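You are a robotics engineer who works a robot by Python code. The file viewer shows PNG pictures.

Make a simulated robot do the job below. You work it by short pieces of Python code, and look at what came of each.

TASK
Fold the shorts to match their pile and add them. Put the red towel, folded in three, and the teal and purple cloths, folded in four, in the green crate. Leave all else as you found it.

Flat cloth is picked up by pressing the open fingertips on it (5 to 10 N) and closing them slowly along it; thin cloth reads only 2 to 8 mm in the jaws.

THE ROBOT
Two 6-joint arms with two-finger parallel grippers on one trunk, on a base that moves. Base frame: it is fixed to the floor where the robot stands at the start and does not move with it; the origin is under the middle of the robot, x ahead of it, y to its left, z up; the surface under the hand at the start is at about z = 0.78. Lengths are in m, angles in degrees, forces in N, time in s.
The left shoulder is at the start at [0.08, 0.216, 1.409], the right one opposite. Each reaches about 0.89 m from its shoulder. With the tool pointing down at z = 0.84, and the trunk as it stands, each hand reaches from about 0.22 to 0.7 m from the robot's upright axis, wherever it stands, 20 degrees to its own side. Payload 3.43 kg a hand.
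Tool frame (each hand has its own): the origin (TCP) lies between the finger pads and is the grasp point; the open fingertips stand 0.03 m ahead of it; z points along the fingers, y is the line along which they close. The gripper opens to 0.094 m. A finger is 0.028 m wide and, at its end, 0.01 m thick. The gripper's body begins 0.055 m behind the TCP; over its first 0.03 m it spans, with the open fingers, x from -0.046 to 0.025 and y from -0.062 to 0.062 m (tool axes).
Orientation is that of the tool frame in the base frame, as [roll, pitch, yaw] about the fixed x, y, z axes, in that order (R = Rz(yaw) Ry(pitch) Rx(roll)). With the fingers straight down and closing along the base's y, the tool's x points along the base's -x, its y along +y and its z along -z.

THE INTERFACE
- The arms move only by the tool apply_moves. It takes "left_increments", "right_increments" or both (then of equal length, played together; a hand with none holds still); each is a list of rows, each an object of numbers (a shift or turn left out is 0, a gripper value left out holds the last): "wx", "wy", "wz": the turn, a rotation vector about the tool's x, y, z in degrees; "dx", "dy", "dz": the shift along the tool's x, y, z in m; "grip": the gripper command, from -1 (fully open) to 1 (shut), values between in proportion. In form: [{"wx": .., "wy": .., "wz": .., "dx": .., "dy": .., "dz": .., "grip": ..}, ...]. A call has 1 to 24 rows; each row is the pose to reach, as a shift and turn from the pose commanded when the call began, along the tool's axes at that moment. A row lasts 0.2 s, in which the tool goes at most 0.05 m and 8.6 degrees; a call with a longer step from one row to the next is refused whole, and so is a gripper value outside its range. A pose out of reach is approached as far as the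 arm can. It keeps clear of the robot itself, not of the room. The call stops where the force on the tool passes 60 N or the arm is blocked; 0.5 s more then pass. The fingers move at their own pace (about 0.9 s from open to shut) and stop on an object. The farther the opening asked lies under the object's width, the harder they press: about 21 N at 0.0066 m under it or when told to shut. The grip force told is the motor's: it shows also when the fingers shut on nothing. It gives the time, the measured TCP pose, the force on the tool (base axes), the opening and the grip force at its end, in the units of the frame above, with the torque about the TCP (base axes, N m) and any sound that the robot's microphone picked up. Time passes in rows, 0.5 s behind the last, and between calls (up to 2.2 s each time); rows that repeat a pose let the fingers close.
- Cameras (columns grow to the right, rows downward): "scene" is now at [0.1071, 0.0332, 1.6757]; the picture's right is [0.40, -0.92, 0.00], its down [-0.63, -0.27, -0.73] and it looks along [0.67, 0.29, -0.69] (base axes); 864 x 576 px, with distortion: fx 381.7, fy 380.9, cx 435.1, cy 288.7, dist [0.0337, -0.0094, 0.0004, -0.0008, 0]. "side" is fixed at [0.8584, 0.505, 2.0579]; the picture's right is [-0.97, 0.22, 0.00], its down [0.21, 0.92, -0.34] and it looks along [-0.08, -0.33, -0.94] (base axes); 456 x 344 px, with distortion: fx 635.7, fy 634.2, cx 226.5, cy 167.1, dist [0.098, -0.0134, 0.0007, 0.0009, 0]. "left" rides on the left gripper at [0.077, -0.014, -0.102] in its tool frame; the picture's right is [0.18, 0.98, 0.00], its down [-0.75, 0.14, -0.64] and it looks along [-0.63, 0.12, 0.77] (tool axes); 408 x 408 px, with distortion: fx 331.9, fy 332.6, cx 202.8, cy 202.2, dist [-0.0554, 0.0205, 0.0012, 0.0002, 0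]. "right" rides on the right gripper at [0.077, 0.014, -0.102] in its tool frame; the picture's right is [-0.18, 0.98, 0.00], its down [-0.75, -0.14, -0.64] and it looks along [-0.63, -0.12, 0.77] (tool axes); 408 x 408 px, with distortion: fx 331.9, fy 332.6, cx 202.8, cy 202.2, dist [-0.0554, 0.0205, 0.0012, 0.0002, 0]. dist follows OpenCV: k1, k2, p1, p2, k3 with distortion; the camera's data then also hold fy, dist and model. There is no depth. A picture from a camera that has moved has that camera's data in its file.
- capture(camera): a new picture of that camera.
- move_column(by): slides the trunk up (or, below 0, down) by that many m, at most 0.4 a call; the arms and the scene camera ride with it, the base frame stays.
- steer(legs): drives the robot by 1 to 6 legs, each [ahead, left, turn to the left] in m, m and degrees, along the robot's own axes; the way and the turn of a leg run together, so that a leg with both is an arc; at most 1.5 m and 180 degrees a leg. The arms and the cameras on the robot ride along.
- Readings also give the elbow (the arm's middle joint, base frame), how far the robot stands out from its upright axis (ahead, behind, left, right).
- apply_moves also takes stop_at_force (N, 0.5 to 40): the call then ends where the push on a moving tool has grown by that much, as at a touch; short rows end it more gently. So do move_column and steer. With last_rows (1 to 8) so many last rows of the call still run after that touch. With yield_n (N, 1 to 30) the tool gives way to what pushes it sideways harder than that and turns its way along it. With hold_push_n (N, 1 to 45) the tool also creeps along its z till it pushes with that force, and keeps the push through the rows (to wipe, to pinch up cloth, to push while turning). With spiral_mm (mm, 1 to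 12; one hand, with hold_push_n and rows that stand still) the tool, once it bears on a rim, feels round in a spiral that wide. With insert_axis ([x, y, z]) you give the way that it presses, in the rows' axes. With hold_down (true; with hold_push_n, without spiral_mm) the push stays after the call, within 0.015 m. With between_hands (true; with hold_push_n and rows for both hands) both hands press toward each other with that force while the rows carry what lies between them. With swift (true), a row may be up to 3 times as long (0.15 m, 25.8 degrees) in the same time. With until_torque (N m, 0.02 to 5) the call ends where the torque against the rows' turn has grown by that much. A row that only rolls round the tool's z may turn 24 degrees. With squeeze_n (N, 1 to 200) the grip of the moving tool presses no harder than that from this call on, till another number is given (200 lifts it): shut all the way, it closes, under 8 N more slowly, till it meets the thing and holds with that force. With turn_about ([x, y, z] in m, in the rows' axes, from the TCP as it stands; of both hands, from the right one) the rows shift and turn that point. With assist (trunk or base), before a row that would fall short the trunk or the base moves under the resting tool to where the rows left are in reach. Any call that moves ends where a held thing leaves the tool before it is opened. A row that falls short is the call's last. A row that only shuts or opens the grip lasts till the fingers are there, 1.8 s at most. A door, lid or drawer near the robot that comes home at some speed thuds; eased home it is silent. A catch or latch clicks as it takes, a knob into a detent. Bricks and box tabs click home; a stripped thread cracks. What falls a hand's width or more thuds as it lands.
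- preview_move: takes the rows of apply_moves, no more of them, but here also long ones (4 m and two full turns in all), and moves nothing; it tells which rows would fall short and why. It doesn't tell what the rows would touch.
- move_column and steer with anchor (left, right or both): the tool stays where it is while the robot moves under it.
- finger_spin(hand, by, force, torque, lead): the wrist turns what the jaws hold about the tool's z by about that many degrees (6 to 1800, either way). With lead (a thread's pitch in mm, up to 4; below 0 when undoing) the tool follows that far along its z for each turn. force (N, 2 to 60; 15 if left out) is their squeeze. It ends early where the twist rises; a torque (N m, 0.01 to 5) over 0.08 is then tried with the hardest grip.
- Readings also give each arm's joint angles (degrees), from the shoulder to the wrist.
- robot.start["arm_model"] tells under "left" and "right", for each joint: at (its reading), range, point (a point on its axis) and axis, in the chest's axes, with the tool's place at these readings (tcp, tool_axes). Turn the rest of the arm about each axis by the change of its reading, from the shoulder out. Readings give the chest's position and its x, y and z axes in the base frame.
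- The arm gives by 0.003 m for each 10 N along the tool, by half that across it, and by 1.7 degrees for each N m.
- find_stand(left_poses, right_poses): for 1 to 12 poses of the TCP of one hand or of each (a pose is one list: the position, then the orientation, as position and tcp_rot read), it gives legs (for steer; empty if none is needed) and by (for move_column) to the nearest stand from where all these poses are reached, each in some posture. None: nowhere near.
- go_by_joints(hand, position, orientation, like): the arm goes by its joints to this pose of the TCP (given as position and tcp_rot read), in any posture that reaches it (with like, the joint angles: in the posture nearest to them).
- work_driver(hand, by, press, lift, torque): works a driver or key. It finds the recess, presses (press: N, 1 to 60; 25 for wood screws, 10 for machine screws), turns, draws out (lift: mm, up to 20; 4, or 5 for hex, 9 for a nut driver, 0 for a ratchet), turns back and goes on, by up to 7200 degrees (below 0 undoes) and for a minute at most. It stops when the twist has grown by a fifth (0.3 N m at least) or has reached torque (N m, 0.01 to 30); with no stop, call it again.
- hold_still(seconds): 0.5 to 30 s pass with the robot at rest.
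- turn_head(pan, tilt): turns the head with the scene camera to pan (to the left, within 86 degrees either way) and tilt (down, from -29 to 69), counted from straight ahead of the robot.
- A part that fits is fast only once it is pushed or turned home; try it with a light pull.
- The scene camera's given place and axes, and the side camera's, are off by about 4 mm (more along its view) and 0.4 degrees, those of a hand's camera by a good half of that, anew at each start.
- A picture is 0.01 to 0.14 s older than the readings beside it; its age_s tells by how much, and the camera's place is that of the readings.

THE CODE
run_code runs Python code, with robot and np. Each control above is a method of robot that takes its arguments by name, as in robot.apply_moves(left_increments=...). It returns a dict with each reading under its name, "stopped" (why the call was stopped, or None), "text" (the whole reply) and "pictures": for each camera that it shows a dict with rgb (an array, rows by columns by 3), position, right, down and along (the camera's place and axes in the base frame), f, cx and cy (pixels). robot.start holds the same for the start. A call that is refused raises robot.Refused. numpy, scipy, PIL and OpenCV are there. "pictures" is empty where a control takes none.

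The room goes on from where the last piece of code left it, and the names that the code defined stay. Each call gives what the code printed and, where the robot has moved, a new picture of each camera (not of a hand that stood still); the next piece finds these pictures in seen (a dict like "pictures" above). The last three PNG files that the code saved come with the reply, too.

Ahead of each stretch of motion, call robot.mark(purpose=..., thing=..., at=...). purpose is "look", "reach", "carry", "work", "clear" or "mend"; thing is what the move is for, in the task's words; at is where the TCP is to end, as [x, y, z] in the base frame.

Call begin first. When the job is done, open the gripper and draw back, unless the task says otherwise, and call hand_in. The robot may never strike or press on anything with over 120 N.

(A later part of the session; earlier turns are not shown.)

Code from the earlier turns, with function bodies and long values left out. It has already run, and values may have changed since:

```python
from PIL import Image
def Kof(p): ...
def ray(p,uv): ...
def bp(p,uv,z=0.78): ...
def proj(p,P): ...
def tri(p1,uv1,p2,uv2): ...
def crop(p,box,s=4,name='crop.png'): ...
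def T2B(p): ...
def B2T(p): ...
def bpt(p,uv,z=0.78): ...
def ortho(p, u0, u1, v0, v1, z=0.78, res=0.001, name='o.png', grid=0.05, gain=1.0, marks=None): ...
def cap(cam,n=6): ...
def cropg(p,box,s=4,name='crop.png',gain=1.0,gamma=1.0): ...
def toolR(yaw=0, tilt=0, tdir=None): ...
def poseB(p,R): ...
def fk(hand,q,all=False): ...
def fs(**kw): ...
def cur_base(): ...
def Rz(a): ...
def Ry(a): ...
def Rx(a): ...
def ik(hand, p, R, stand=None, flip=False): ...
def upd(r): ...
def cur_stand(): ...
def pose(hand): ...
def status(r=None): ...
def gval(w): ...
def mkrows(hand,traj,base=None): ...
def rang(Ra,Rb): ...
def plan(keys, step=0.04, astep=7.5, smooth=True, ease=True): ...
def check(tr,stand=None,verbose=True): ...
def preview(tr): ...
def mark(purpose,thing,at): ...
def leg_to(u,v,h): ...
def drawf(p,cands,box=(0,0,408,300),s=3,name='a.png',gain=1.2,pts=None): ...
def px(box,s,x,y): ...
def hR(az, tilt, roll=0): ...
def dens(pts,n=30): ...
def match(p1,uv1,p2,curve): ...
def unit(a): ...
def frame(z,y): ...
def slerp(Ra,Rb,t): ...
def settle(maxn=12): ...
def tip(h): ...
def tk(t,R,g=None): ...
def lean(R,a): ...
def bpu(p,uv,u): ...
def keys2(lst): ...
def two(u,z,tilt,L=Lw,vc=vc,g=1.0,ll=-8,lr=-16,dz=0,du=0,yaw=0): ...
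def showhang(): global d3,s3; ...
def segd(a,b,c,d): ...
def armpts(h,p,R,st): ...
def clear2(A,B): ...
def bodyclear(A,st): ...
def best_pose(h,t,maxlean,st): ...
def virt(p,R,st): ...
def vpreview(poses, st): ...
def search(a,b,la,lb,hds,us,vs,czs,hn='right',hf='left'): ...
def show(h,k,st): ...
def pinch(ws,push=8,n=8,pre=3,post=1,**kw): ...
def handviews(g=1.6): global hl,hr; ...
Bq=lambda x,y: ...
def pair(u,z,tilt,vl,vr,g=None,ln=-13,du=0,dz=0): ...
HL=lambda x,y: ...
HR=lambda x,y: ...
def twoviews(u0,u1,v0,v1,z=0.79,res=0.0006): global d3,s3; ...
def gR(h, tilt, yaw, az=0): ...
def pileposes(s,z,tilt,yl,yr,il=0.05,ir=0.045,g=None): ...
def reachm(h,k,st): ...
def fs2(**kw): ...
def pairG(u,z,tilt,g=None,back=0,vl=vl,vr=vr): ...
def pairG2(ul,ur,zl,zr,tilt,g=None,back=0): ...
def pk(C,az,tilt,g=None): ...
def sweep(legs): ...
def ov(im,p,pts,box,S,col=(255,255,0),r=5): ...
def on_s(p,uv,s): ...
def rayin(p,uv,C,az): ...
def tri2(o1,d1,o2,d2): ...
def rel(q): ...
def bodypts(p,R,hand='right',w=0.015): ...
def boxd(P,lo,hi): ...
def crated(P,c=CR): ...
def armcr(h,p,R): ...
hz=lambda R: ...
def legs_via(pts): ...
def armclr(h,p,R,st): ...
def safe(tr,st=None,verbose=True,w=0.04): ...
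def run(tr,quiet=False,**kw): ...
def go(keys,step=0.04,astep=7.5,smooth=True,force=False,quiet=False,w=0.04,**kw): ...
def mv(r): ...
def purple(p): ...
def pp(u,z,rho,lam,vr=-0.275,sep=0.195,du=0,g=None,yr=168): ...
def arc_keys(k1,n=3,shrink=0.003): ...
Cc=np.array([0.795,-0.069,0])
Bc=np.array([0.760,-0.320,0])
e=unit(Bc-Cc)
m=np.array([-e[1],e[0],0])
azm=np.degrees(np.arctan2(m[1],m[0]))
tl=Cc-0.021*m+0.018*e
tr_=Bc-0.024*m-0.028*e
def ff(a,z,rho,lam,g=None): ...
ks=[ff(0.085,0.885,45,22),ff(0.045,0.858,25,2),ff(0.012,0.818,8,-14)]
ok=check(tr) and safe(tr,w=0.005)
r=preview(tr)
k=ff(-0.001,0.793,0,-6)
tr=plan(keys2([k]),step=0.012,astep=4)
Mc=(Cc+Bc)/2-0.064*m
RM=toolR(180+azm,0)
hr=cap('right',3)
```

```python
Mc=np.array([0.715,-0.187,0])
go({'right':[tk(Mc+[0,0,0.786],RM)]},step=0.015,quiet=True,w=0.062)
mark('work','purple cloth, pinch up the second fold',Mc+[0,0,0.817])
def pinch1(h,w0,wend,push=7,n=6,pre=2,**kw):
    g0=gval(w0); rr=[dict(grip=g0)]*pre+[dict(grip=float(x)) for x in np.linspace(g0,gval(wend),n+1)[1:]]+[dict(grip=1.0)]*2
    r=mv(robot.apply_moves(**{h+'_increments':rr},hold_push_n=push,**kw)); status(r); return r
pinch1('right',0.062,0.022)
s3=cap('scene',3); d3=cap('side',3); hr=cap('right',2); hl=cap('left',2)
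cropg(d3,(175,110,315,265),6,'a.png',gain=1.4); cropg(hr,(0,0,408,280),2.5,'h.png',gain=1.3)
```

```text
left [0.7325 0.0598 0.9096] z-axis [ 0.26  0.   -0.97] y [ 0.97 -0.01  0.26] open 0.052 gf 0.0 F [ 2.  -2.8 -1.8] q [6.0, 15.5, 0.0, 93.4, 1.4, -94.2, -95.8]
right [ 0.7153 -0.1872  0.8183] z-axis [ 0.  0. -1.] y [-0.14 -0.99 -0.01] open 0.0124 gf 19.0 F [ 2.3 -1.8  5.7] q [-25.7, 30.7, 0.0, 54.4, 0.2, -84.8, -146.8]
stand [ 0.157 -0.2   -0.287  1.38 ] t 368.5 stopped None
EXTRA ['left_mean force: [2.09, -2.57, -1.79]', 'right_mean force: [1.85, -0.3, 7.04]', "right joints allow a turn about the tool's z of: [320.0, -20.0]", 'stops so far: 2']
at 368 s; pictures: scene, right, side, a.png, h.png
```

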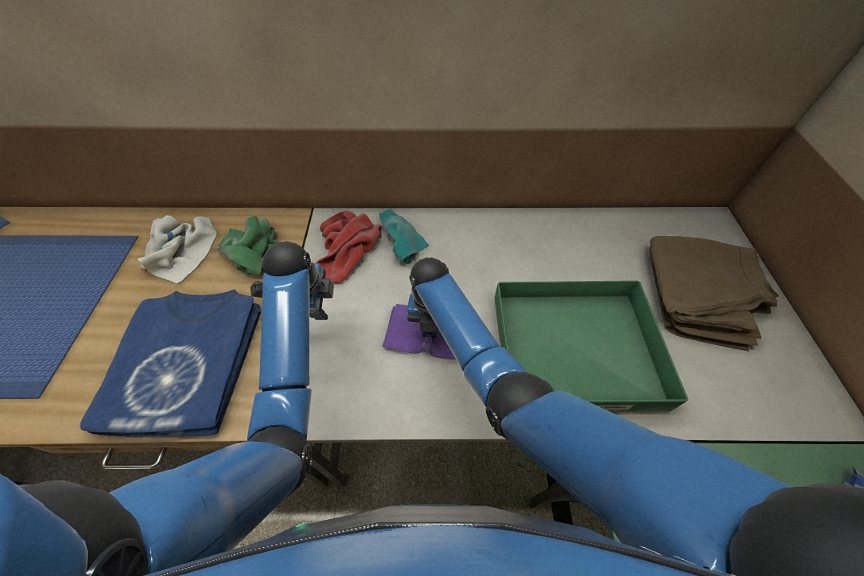

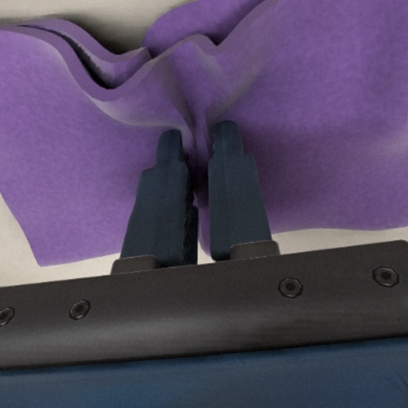

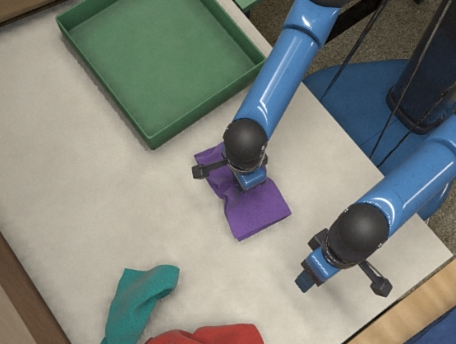

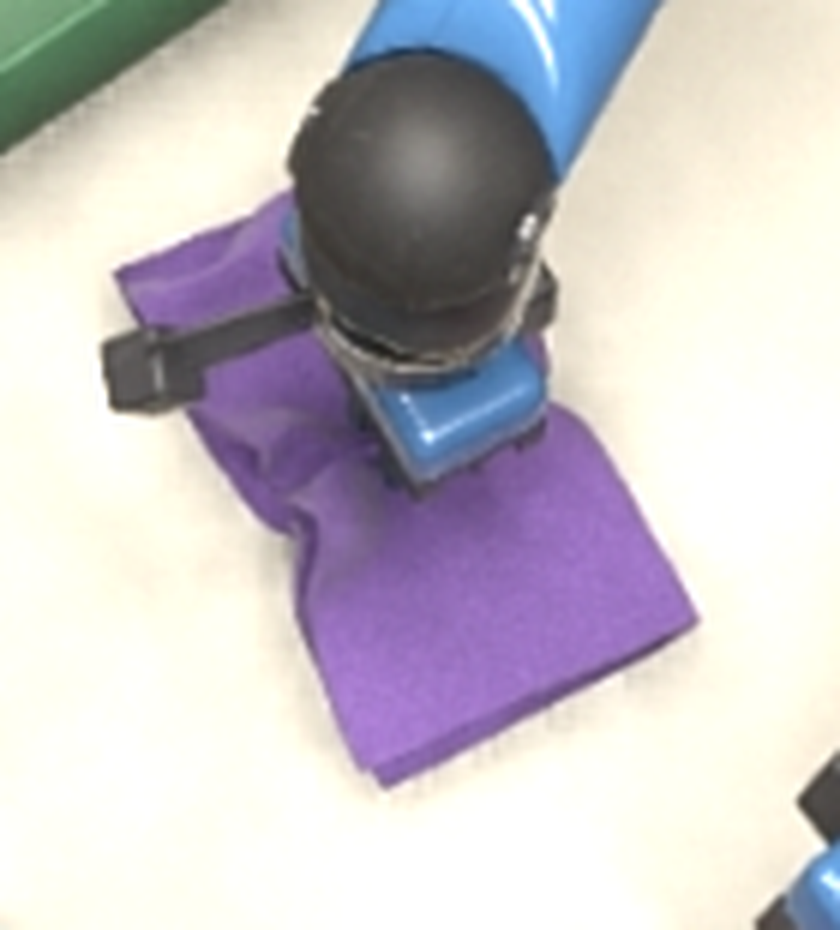

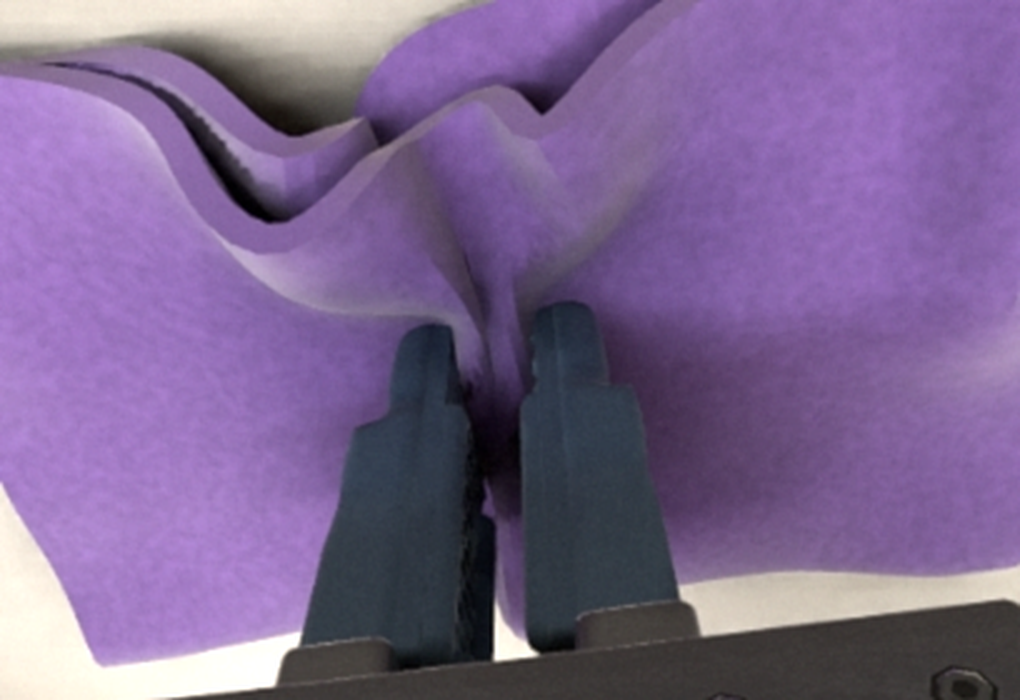

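```python
mark('carry','purple cloth to the green crate',[0.68,-0.65,0.82])
RU=hR(azm-90+0,0,-90+360) if False else RM
go({'right':[tk(Mc+[0.005,0,0.90],RM)]},step=0.025,w=0.013)
s3=cap('scene',4); d3=cap('side',3); hr=cap('right',2); hl=cap('left',2)
a=cropg(d3,(185,110,305,250),5,None,gain=1.4); b=cropg(s3,(375,250,475,367),6,None,gain=1.6); Image.fromarray(np.hstack([np.array(a),np.array(b)[:700]])).save('a.png'); cropg(hr,(0,0,408,280),2.5,'h.png',gain=1.3); cropg(hl,(60,80,360,280),3,'b.png',gain=1.3)
```

```text
left [0.733  0.06   0.9094] z-axis [ 0.25  0.   -0.97] y [ 0.97 -0.01  0.25] open 0.052 gf 0.0 F [ 2.2 -1.2 -1.4] q [6.0, 15.5, 0.0, 93.4, 1.4, -94.2, -95.8]
right [ 0.7194 -0.1869  0.9272] z-axis [-0.01 -0.   -1.  ] y [-0.14 -0.99  0.01] open 0.0115 gf 17.0 F [ 0.2 -0.6 -0.2] q [-25.6, 31.2, 0.0, 73.3, 0.0, -104.9, -146.9]
stand [ 0.157 -0.2   -0.287  1.38 ] t 369.8 stopped None
EXTRA ["right joints allow a turn about the tool's z of: [310.0, -20.0]", 'stops so far: 2']
at 372 s; pictures: scene, right, side, a.png, h.png, b.png
```

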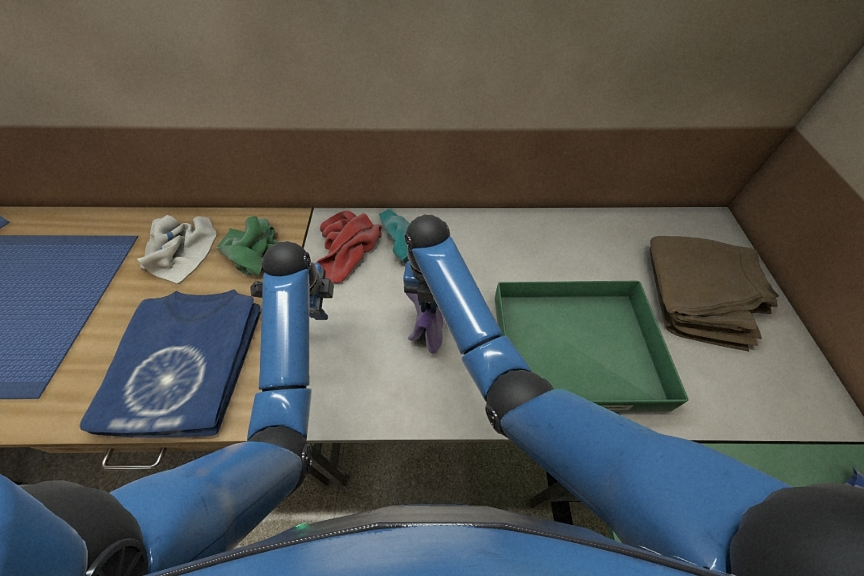

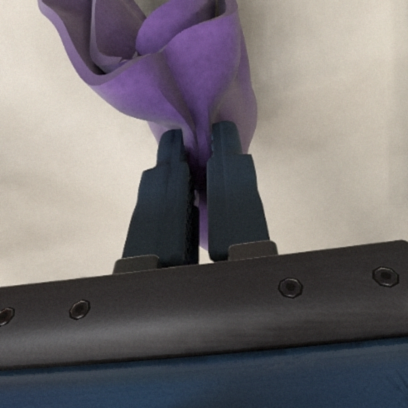

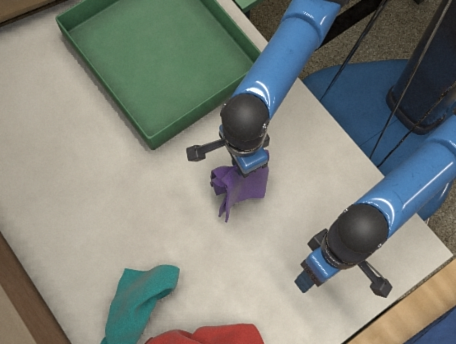

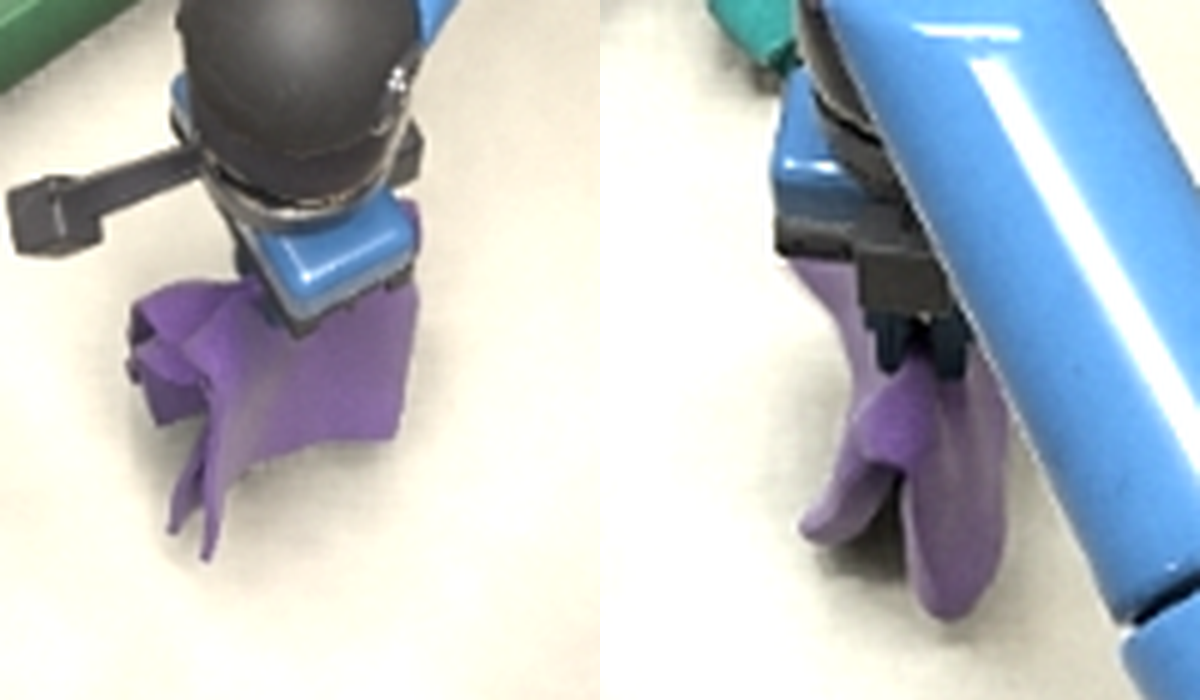

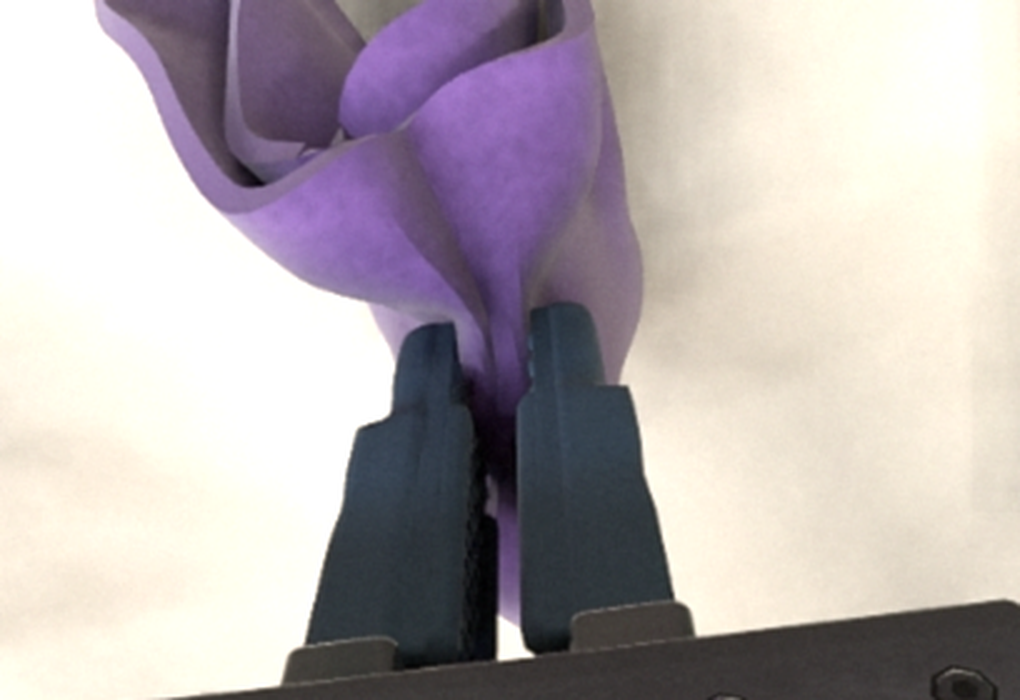

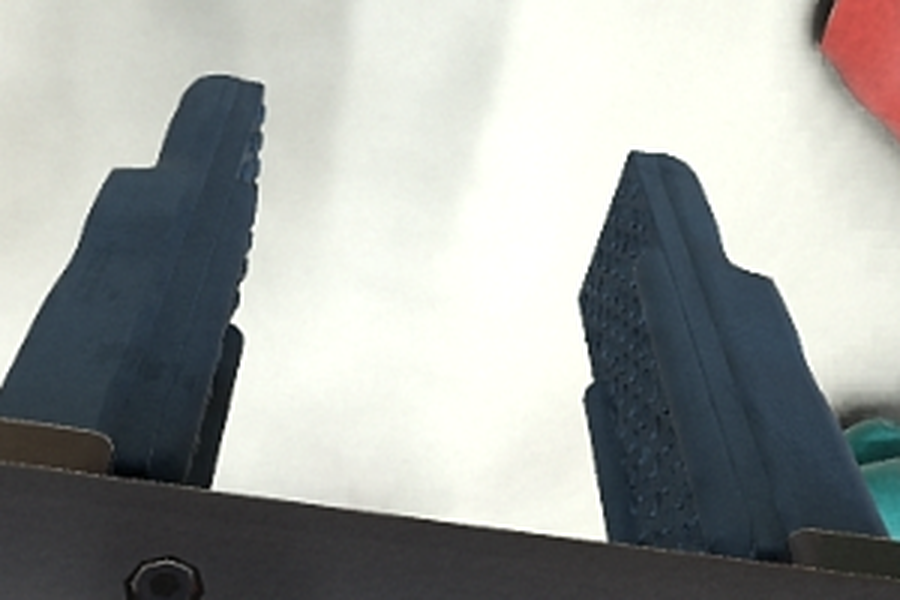

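```python
bd=(185,110,305,250); bs=(375,250,475,367)
P,e=tri(s3,px(bs,6,208,533),d3,px(bd,5,398,438)); print('left fold corner',B2T(P).round(3),round(e,4))
P,e=tri(s3,px(bs,6,285,440),d3,px(bd,5,415,205)); print('apex fold side',B2T(P).round(3),round(e,4))
for xy in [(330,438),(290,445),(240,470),(208,557),(175,532)]: print(xy,bpt(d3,px(bd,5,*xy),0.80).round(3))
print(bpt(s3,px(bs,6,345,615),0.80).round(3))
st=cur_stand()
for tilt in [65,78]:
  for roll in [0,-165,180,165]:
    for az in [-10,5]:
        print(tilt,roll,az,show('left',tk([0.73,-0.155,0.86],hR(az,tilt,roll)),st))
for roll in [135,-45]:
    for az in [-10,-30]: print(roll,az,show('left',tk([0.70,-0.15,1.0],hR(az,80,roll)),st))
```

```text
left fold corner [ 0.697 -0.138  0.792] 0.0007
apex fold side [ 0.665 -0.177  0.926] 0.0075
(330, 438) [ 0.721 -0.153  0.8  ]
(290, 445) [ 0.737 -0.16   0.8  ]
(240, 470) [ 0.76  -0.164  0.8  ]
(208, 557) [ 0.792 -0.141  0.8  ]
(175, 532) [ 0.797 -0.158  0.8  ]
[ 0.656 -0.194  0.8  ]
65 0 -10 left q[-25.  -6.   0.  93. -33. -26.  37.] m54
65 0 5 left q[-34.  -2.   0.  89. -57. -43.  67.] m58
65 -165 -10 left q[ -25.   -6.    0.   93.  -33.  -26. -128.] m44
65 -165 5 left q[-34.  -2.   0.  89. -57. -43. -98.] m58
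65 180 -10 left q[ -25.   -6.    0.   93.  -33.  -26. -143.] m29
65 180 5 left q[ -34.   -2.    0.   89.  -57.  -43. -113.] m58
65 165 -10 left q[ -25.   -6.    0.   93.  -33.  -26. -158.] m14
65 165 5 left q[ -34.   -2.    0.   89.  -57.  -43. -128.] m44
78 0 -10 left q[-26.  -7.   0.  84. -91. -16.  95.] m59
78 0 5 left q[-36.  -2.   0.  79. -87. -40.  96.] m64
78 -165 -10 left q[-26.  -7.   0.  84. -91. -16. -70.] m59
78 -165 5 left q[-36.  -2.   0.  79. -87. -40. -69.] m64
78 180 -10 left q[-26.  -7.   0.  84. -91. -16. -85.] m59
78 180 5 left q[-36.  -2.   0.  79. -87. -40. -84.] m64
78 165 -10 left q[ -26.   -7.    0.   84.  -91.  -16. -100.] m59
78 165 5 left q[-36.  -2.   0.  79. -87. -40. -99.] m64
135 -10 left q[-28. -14.   0. 115. -42. -27. 177.] m-5
135 -30 left q[-10. -14.   0. 115.  44. -28.  91.] m32
-45 -10 left q[-28. -14.   0. 115. -42. -27.  -3.] m32
-45 -30 left q[-10. -14.   0. 115.  44. -28. -89.] m32
at 372 s; pictures: none, as the robot has not moved
```

```python
mark('mend','purple cloth: take it by one end to undo the gusset',[0.73,-0.135,0.905])
mv(robot.move_column(by=0.07))
RLh=hR(-28,80,0)
kL=tk([0.70,-0.12,0.905],RLh,gval(0.028)); kR=tk([0.76,-0.19,0.99],RM)
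pl,Rl=pose('left'); pr,Rr=pose('right')
tr=plan({'left':[tk([0.68,-0.02,0.925],slerp(Rl,RLh,0.6),gval(0.028)),kL],'right':[((pr+kR[0]*2)/3,RM),kR]},step=0.035); ok=check(tr) and safe(tr,w=0.03); r=preview(tr)
if ok and 'short' not in r['text']:
    run(tr)
    s3=cap('scene',4); d3=cap('side',3); hl=cap('left',3)
    bd=(160,95,300,245); bs=(365,240,475,365)
    a=cropg(d3,bd,5,None,gain=1.4); b=cropg(s3,bs,6,None,gain=1.6); Image.fromarray(np.hstack([np.array(a),np.array(b)])).save('a.png'); cropg(hl,(60,0,360,270),3.5,'h.png',gain=1.5)
```

```text
left rows 13 min margin 21.9 at 0 q [  7.  13.   0.  96.   5. -93. -94.] max dq 21 elbow zmin 1.09
right rows 13 min margin 10.4 at 0 q [ -26.   32.    0.   73.   -0. -105. -147.] max dq 1 elbow zmin 1.16
left arm-crate 0.364 arm-table 0.166 body-crate 0.232 finger-crate 0.224 body-table 0.049 umax 0.769
right arm-crate 0.328 arm-table 0.382 body-crate 0.235 finger-crate 0.191 body-table 0.273 umax 0.857
arm-arm 0.163 hand-hand 0.094
every row is in reach
left [ 0.6749 -0.1061  0.9102] z-axis [ 0.87 -0.46 -0.17] y [0.47 0.88 0.  ] open 0.0281 gf 0.1 F [-1.1 -1.6 -0.7] q [-5.7, -10.1, 0.0, 80.5, 111.6, -23.5, -117.4]
right [ 0.76   -0.1902  1.0205] z-axis [ 0. -0. -1.] y [-0.13 -0.99  0.  ] open 0.0115 gf 17.6 F [ 0.1 -0.9 -0.1] q [-23.7, 38.1, 0.0, 65.4, -0.2, -103.5, -148.9]
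stand [ 0.157 -0.2   -0.281  1.45 ] t 377.7 stopped None
EXTRA ["left joints allow a turn about the tool's z of: [50.0, -290.0]", "right joints allow a turn about the tool's z of: [320.0, -20.0]", 'stops so far: 2']
at 378 s; pictures: scene, right, left, side, a.png, h.png
```

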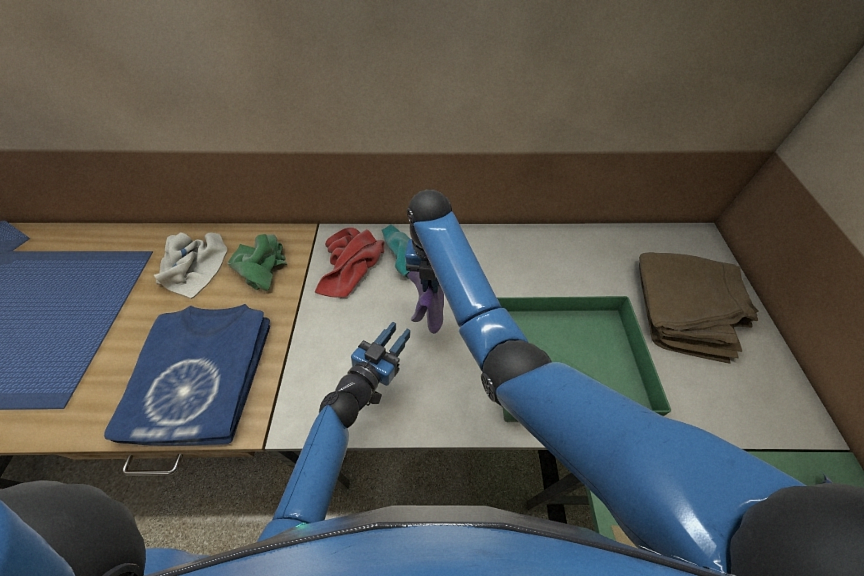

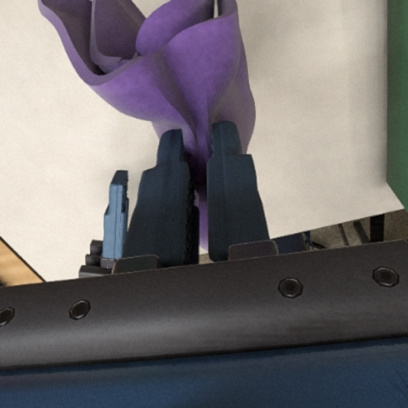

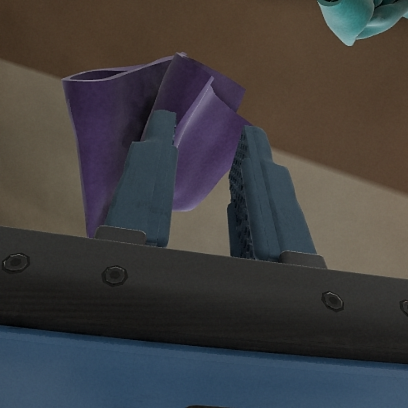

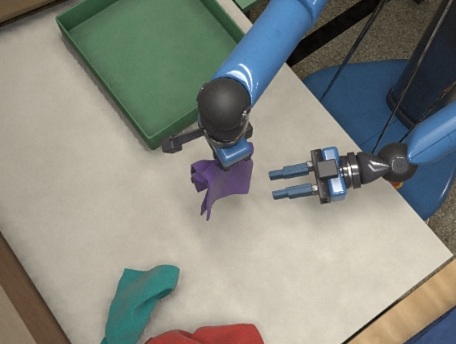

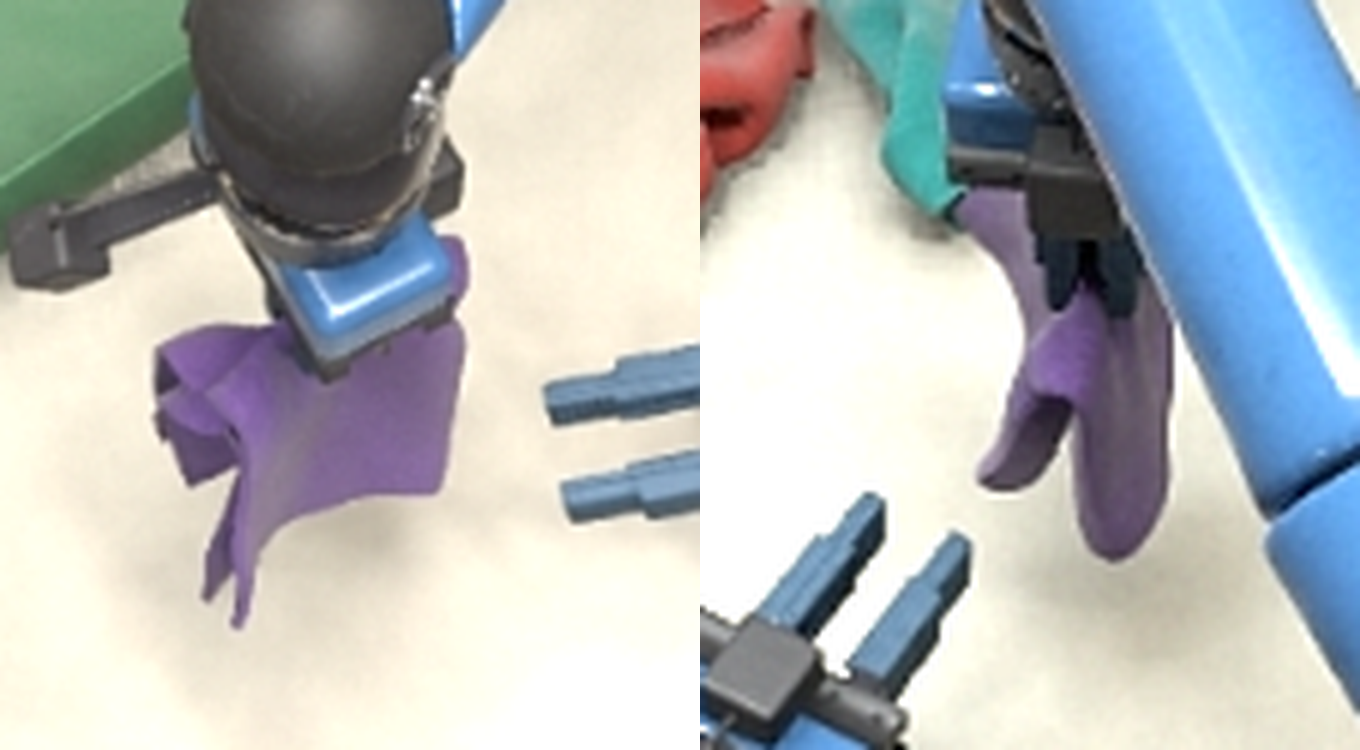

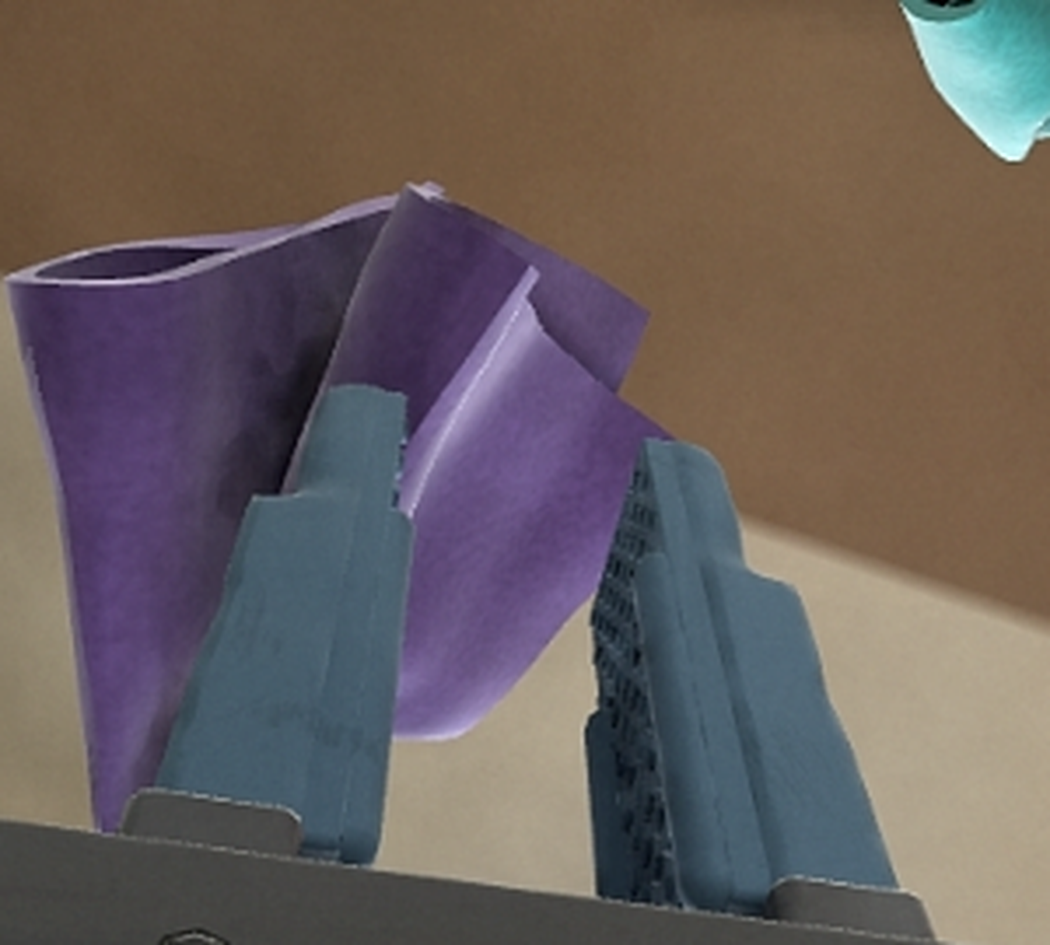

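```python
bl=(60,0,360,270); L_=lambda x,y:px(bl,3.5,x,y); S_=lambda x,y:px(bs,6,x-700,y); D_=lambda x,y:px(bd,5,x,y)
pl,Rl=pose('left'); tl=tip('left')
def T3(a,b,nm=''):
    P,e=tri(*a,*b); P=B2T(P); print(nm,P.round(4),round(e,4),'in left tip frame',(Rl.T@(P-tl)).round(4)); return P
c1=T3((hl,L_(532,270)),(d3,D_(440,490)),'L corner'); T3((hl,L_(532,270)),(s3,S_(980,482)),'L corner')
cv=dens([L_(*q) for q in [(532,270),(535,310),(560,350),(620,395),(670,440)]])
for xy in [(400,492),(360,495),(320,510)]:
    q=np.array(match(d3,D_(*xy),hl,cv)[0][0]); print('bottom',q,(Rl.T@(q-tl)).round(4))
cv=dens([L_(*q) for q in [(532,270),(470,390),(410,510)]])
for xy in [(450,440),(460,390)]:
    q=np.array(match(d3,D_(*xy),hl,cv)[0][0]); print('fold edge',q,(Rl.T@(q-tl)).round(4))
c2=T3((hl,L_(10,280)),(s3,S_(1115,560)),'R corner')
cv=dens([L_(*q) for q in [(10,280),(60,255),(150,242),(300,228)]])
for xy in [(1155,520),(1170,450)]:
    q=np.array(match(s3,S_(*xy),hl,cv)[0][0]); print('R bottom',q,(Rl.T@(q-tl)).round(4))
T3((hl,L_(410,186)),(d3,D_(190,487)),'R open corner')
```

```text
L corner [ 0.7396 -0.1421  0.8827] 0.0067 in left tip frame [ 0.0145 -0.0015  0.0476]
L corner [ 0.7387 -0.1404  0.881 ] 0.004 in left tip frame [ 0.0165 -0.0004  0.0464]
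bottom [ 0.755 -0.148  0.892] [0.0026 0.0006 0.0622]
bottom [ 0.769 -0.154  0.895] [-0.003   0.0019  0.0766]
bottom [ 0.784 -0.159  0.897] [-0.0076  0.0045  0.0916]
fold edge [ 0.732 -0.149  0.923] [-0.0246 -0.0111  0.0373]
fold edge [ 0.723 -0.155  0.924] [-0.0248 -0.0206  0.0321]
R corner [ 0.694  -0.1983  0.8936] 0.001 in left tip frame [ 0.0059 -0.0725  0.032 ]
R bottom [ 0.71  -0.214  0.898] [-0.002  -0.0788  0.0525]
R bottom [ 0.744 -0.221  0.896] [-0.0057 -0.069   0.0857]
R open corner [ 0.8154 -0.2034  0.8832] 0.0017 in left tip frame [-0.0023 -0.02    0.1419]
at 378 s; pictures: none, as the robot has not moved
```

```python
RLh=hR(-27,88,0); d=RLh[:,2]; cc=np.array([0.694,-0.198,0.914])
go({'left':[tk(cc-0.03*d+[0,0.004,0],RLh,gval(0.034)),tk(cc+0.005*d,RLh),tk(cc+0.036*d,RLh)]},step=0.022,w=0.034)
hl=cap('left',2); cropg(hl,(60,0,360,270),3,'h.png',gain=1.7)
```

```text
left rows 7 min margin -7.9 at 6 q [ -24.   -1.    0.   66.  172.  -23. -173.] max dq 21 elbow zmin 1.09
left arm-crate 0.263 arm-table 0.141 body-crate 0.137 finger-crate 0.133 body-table 0.040 umax 0.739
arm-arm 0.123 hand-hand 0.065
Traceback (most recent call last):
  File "code135", line 2, in <module>
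    go({'left':[tk(cc-0.03*d+[0,0.004,0],RLh,gval(0.034)),tk(cc+0.005*d,RLh),tk(cc+0.036*d,RLh)]},step=0.022,w=0.034)
    ~~^^^^^^^^^^^^^^^^^^^^^^^^^^^^^^^^^^^^^^^^^^^^^^^^^^^^^^^^^^^^^^^^^^^^^^^^^^^^^^^^^^^^^^^^^^^^^^^^^^^^^^^^^^^^^^^
  File "code117", line 24, in go
    check(tr); safe(tr,w=w); raise RuntimeError('not reachable or not clear')
                             ^^^^^^^^^^^^^^^^^^^^^^^^^^^^^^^^^^^^^^^^^^^^^^^^
RuntimeError: not reachable or not clear
at 378 s; pictures: none, as the robot has not moved
```

```python
RLh=hR(-41,85,0); d=RLh[:,2]; cc=np.array([0.696,-0.195,0.916])
go({'left':[tk(cc-0.03*d+[0,0.002,0],RLh,gval(0.036)),tk(cc+0.005*d,RLh),tk(cc+0.036*d,RLh)]},step=0.022,w=0.036)
hl=cap('left',2); cropg(hl,(60,0,360,270),3,'h.png',gain=1.7)
```

```text
left [ 0.6997 -0.1985  0.9155] z-axis [ 0.75 -0.65 -0.09] y [0.66 0.75 0.  ] open 0.036 gf 0.2 F [ 0.1 -1.9 -0.9] q [-14.3, 0.0, 0.0, 68.0, 119.5, -30.5, -126.0]
right [ 0.7599 -0.1903  1.0205] z-axis [ 0. -0. -1.] y [-0.13 -0.99  0.  ] open 0.0115 gf 16.9 F [ 1.  -0.3  0.4] q [-23.7, 38.1, 0.0, 65.4, -0.2, -103.5, -148.9]
stand [ 0.157 -0.2   -0.287  1.45 ] t 380.7 stopped None
EXTRA ["left joints allow a turn about the tool's z of: [40.0, -300.0]", 'stops so far: 2']
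at 381 s; pictures: scene, left, side, h.png
```

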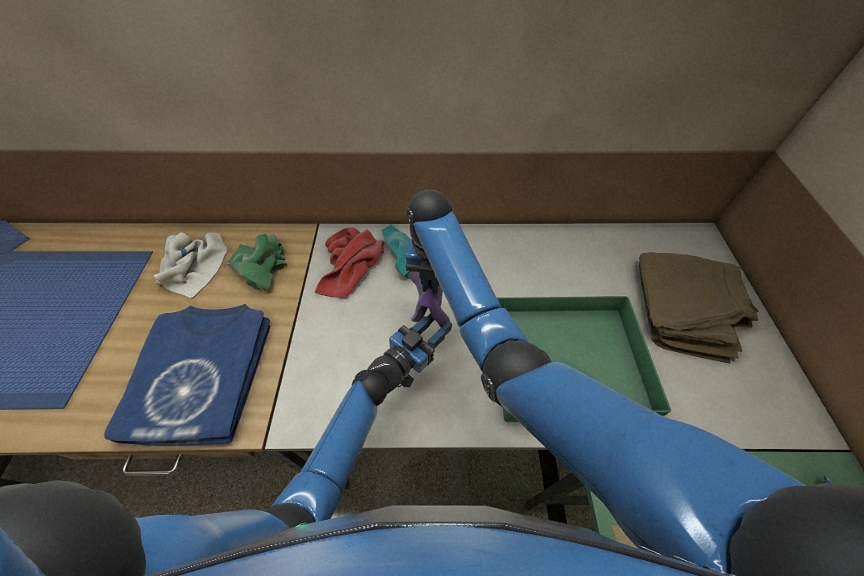

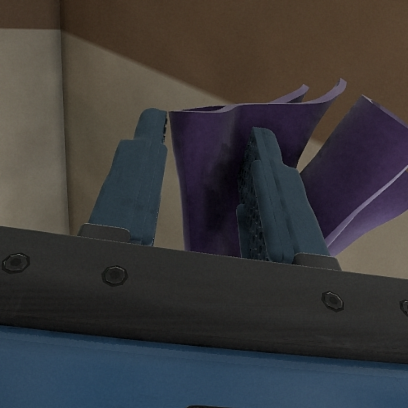

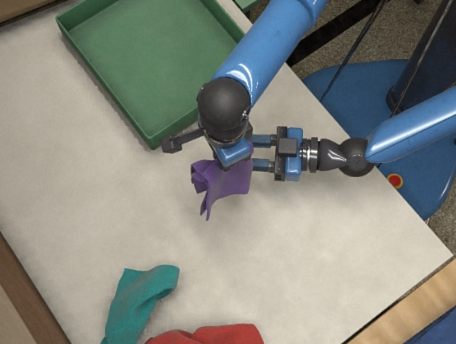

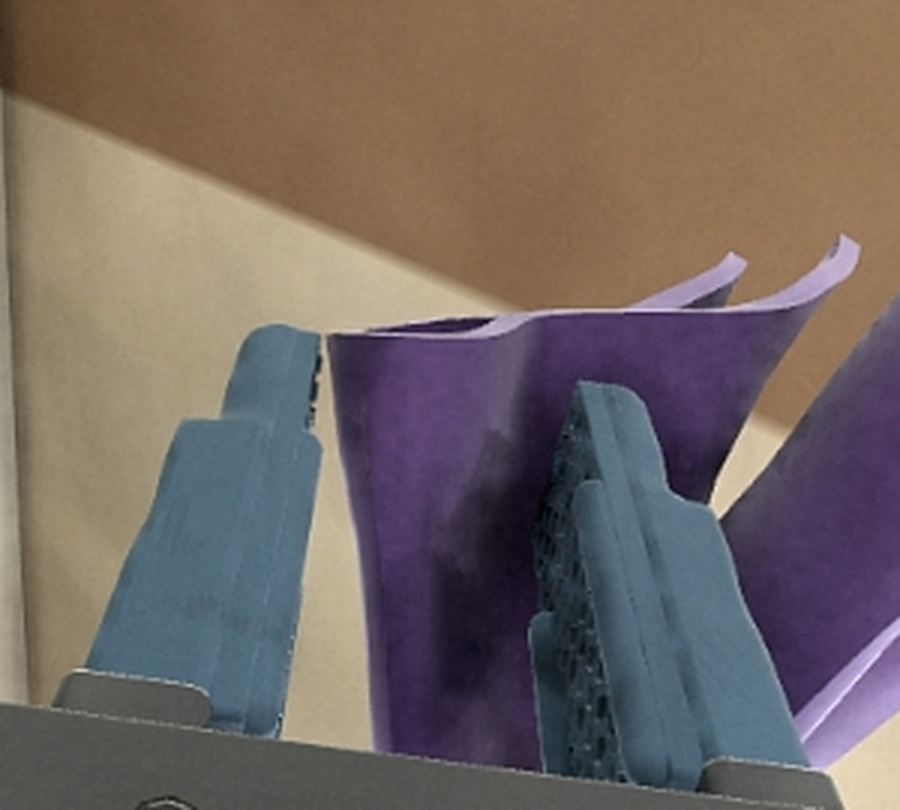

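```python
s3=cap('scene',6); d3=cap('side',3); hl=cap('left',2)
bs=(395,270,475,360); cropg(s3,bs,10,'a.png',gain=1.8)
pl,Rl=pose('left'); tl=tip('left')
im=np.array(Image.open('a.png'))
dd=B2T(ray(hl,px(bl,3,328,335))[0]); o=B2T(hl['position'])
pts=[o+dd*t for t in np.arange(0.11,0.2,0.01)]
ov(im,s3,pts,bs,10,r=3); Image.fromarray(im).save('a.png')
for q in pts: print((Rl.T@(q-tl)).round(3))
```

```text
[ 0.028 -0.017 -0.029]
[ 0.023 -0.017 -0.02 ]
[ 0.019 -0.017 -0.01 ]
[ 0.014 -0.017 -0.001]
[ 0.01  -0.017  0.009]
[ 0.005 -0.018  0.018]
[ 0.001 -0.018  0.028]
[-0.003 -0.018  0.037]
[-0.008 -0.018  0.047]
at 381 s; pictures: a.png
```

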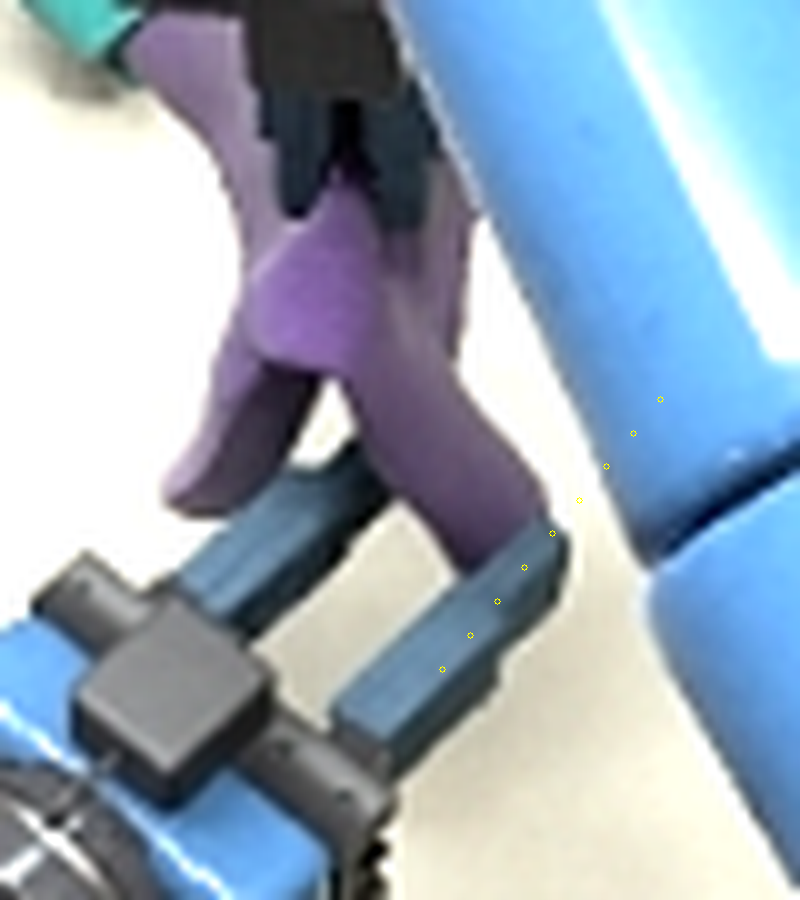

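```python
pr,Rr=pose('right'); piv=np.array([0.695,-0.196,0]); M=Rz(-32)
go({'right':[(piv+M@(pr-piv),M@Rr)]},astep=6,w=0.03)
s3=cap('scene',4); hl=cap('left',2)
a=cropg(s3,bs,9,None,gain=1.8); b=cropg(hl,(60,0,360,270),3,None,gain=1.7); Image.fromarray(np.hstack([np.array(a),np.array(b)])).save('a.png')
```

```text
left [ 0.6999 -0.1982  0.9154] z-axis [ 0.75 -0.65 -0.09] y [0.66 0.75 0.  ] open 0.036 gf 0.1 F [ 0.2 -1.7 -0.3] q [-14.3, 0.0, 0.0, 68.0, 119.5, -30.6, -126.0]
right [ 0.7537 -0.2252  1.0205] z-axis [-0.  0. -1.] y [-0.64 -0.77  0.  ] open 0.0108 gf 16.1 F [ 1.5 -0.8  0.6] q [-20.5, 34.7, 0.0, 71.4, 0.1, -106.3, -119.8]
stand [ 0.157 -0.2   -0.281  1.45 ] t 382.4 stopped None
EXTRA ["right joints allow a turn about the tool's z of: [290.0, -50.0]", 'stops so far: 2']
at 384 s; pictures: scene, right, side, a.png
```

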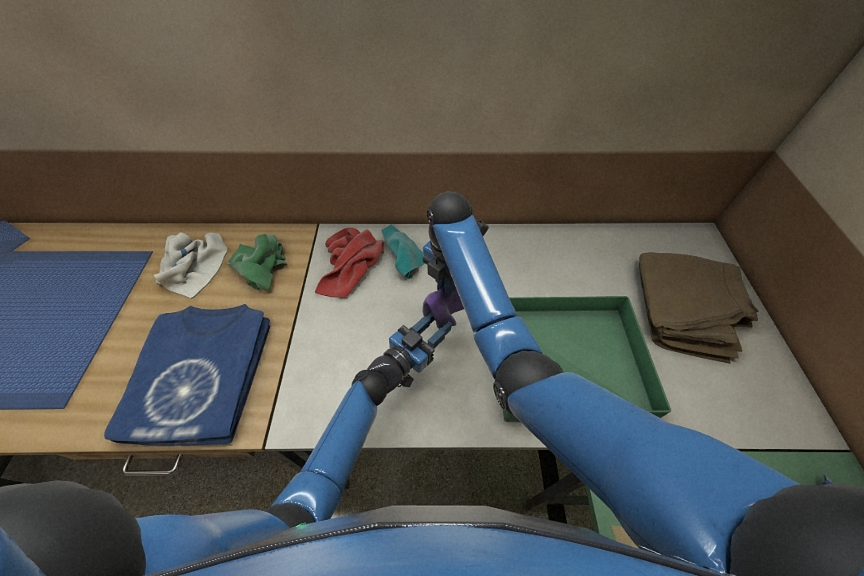

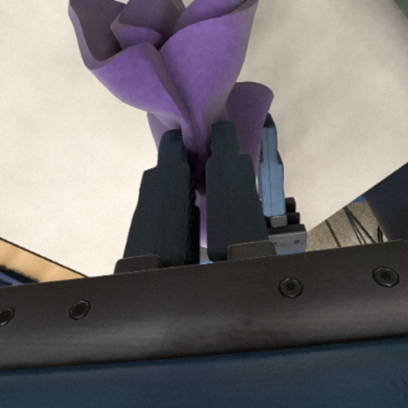

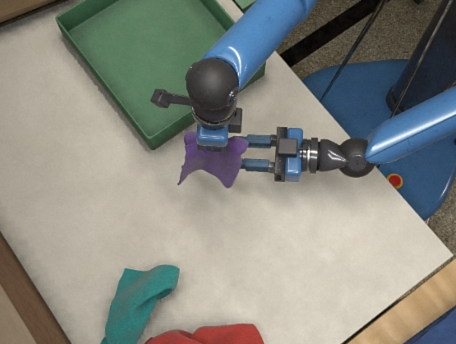

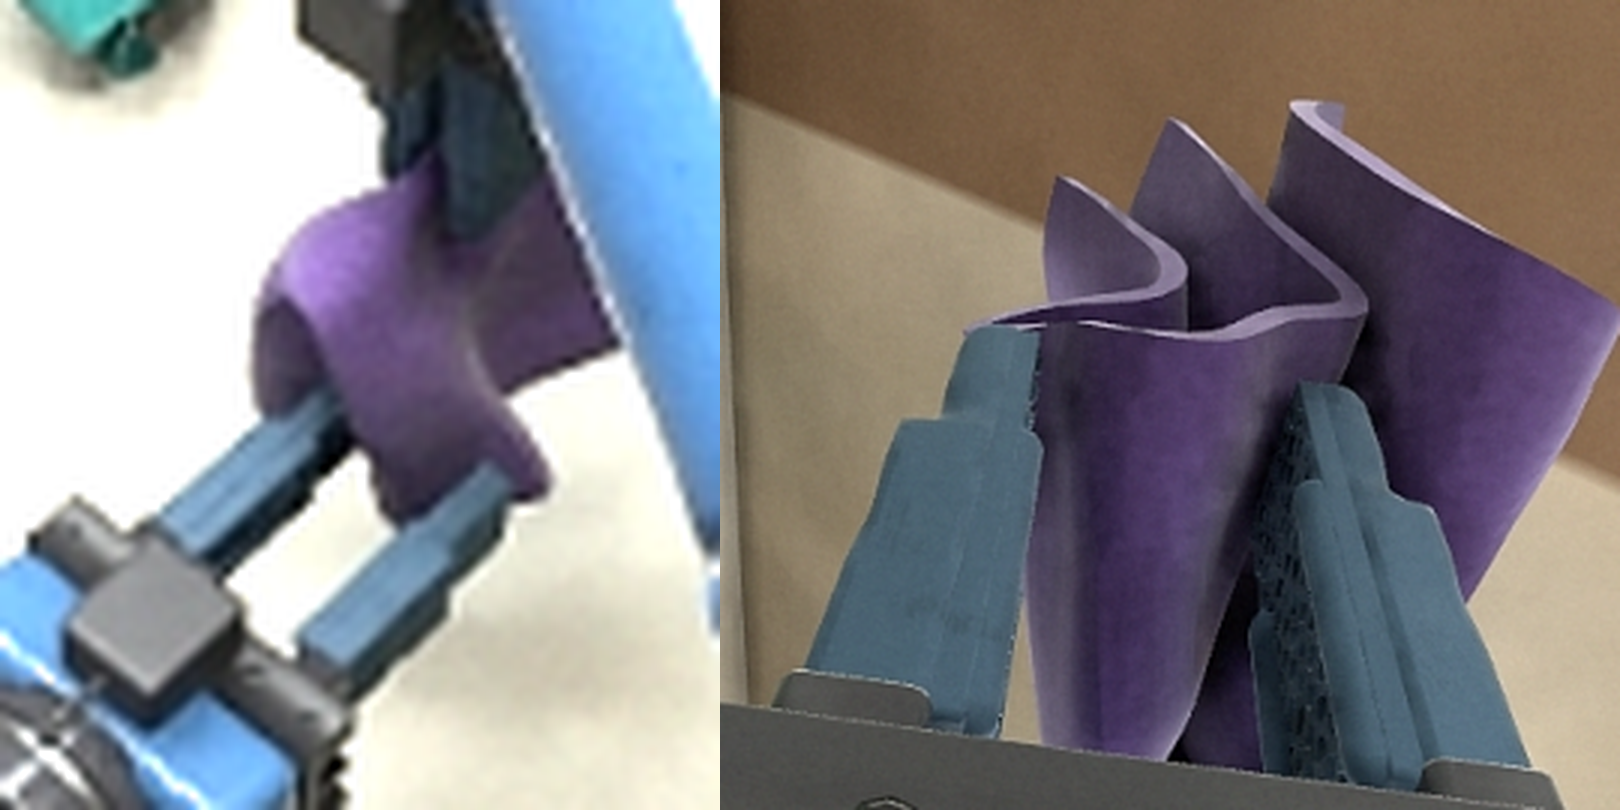

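```python
pl,Rl=pose('left')
go({'left':[(pl-0.055*Rl[:,2],Rl,gval(0.05))]},step=0.025,w=0.05)
s3=cap('scene',4); hl=cap('left',2); d3=cap('side',3); hr=cap('right',2)
a=cropg(s3,bs,9,None,gain=1.8); b=cropg(hl,(60,0,360,270),3,None,gain=1.7); Image.fromarray(np.hstack([np.array(a),np.array(b)])).save('a.png')
bd=(170,105,290,200); cropg(d3,bd,8,'b.png',gain=1.4)
```

```text
left [ 0.6582 -0.1635  0.9203] z-axis [ 0.75 -0.65 -0.09] y [0.66 0.75 0.  ] open 0.05 gf 0.0 F [-0.1 -4.5  0.2] q [-9.3, -8.1, 0.0, 77.5, 112.5, -34.1, -119.9]
right [ 0.7539 -0.2252  1.0204] z-axis [-0.  0. -1.] y [-0.64 -0.77  0.  ] open 0.0108 gf 15.8 F [ 1.9 -0.7 -0.3] q [-20.5, 34.7, 0.0, 71.3, 0.1, -106.3, -119.9]
stand [ 0.158 -0.2   -0.287  1.45 ] t 385.5 stopped None
EXTRA ["left joints allow a turn about the tool's z of: [50.0, -290.0]", 'stops so far: 2']
at 386 s; pictures: scene, left, side, a.png, b.png
```

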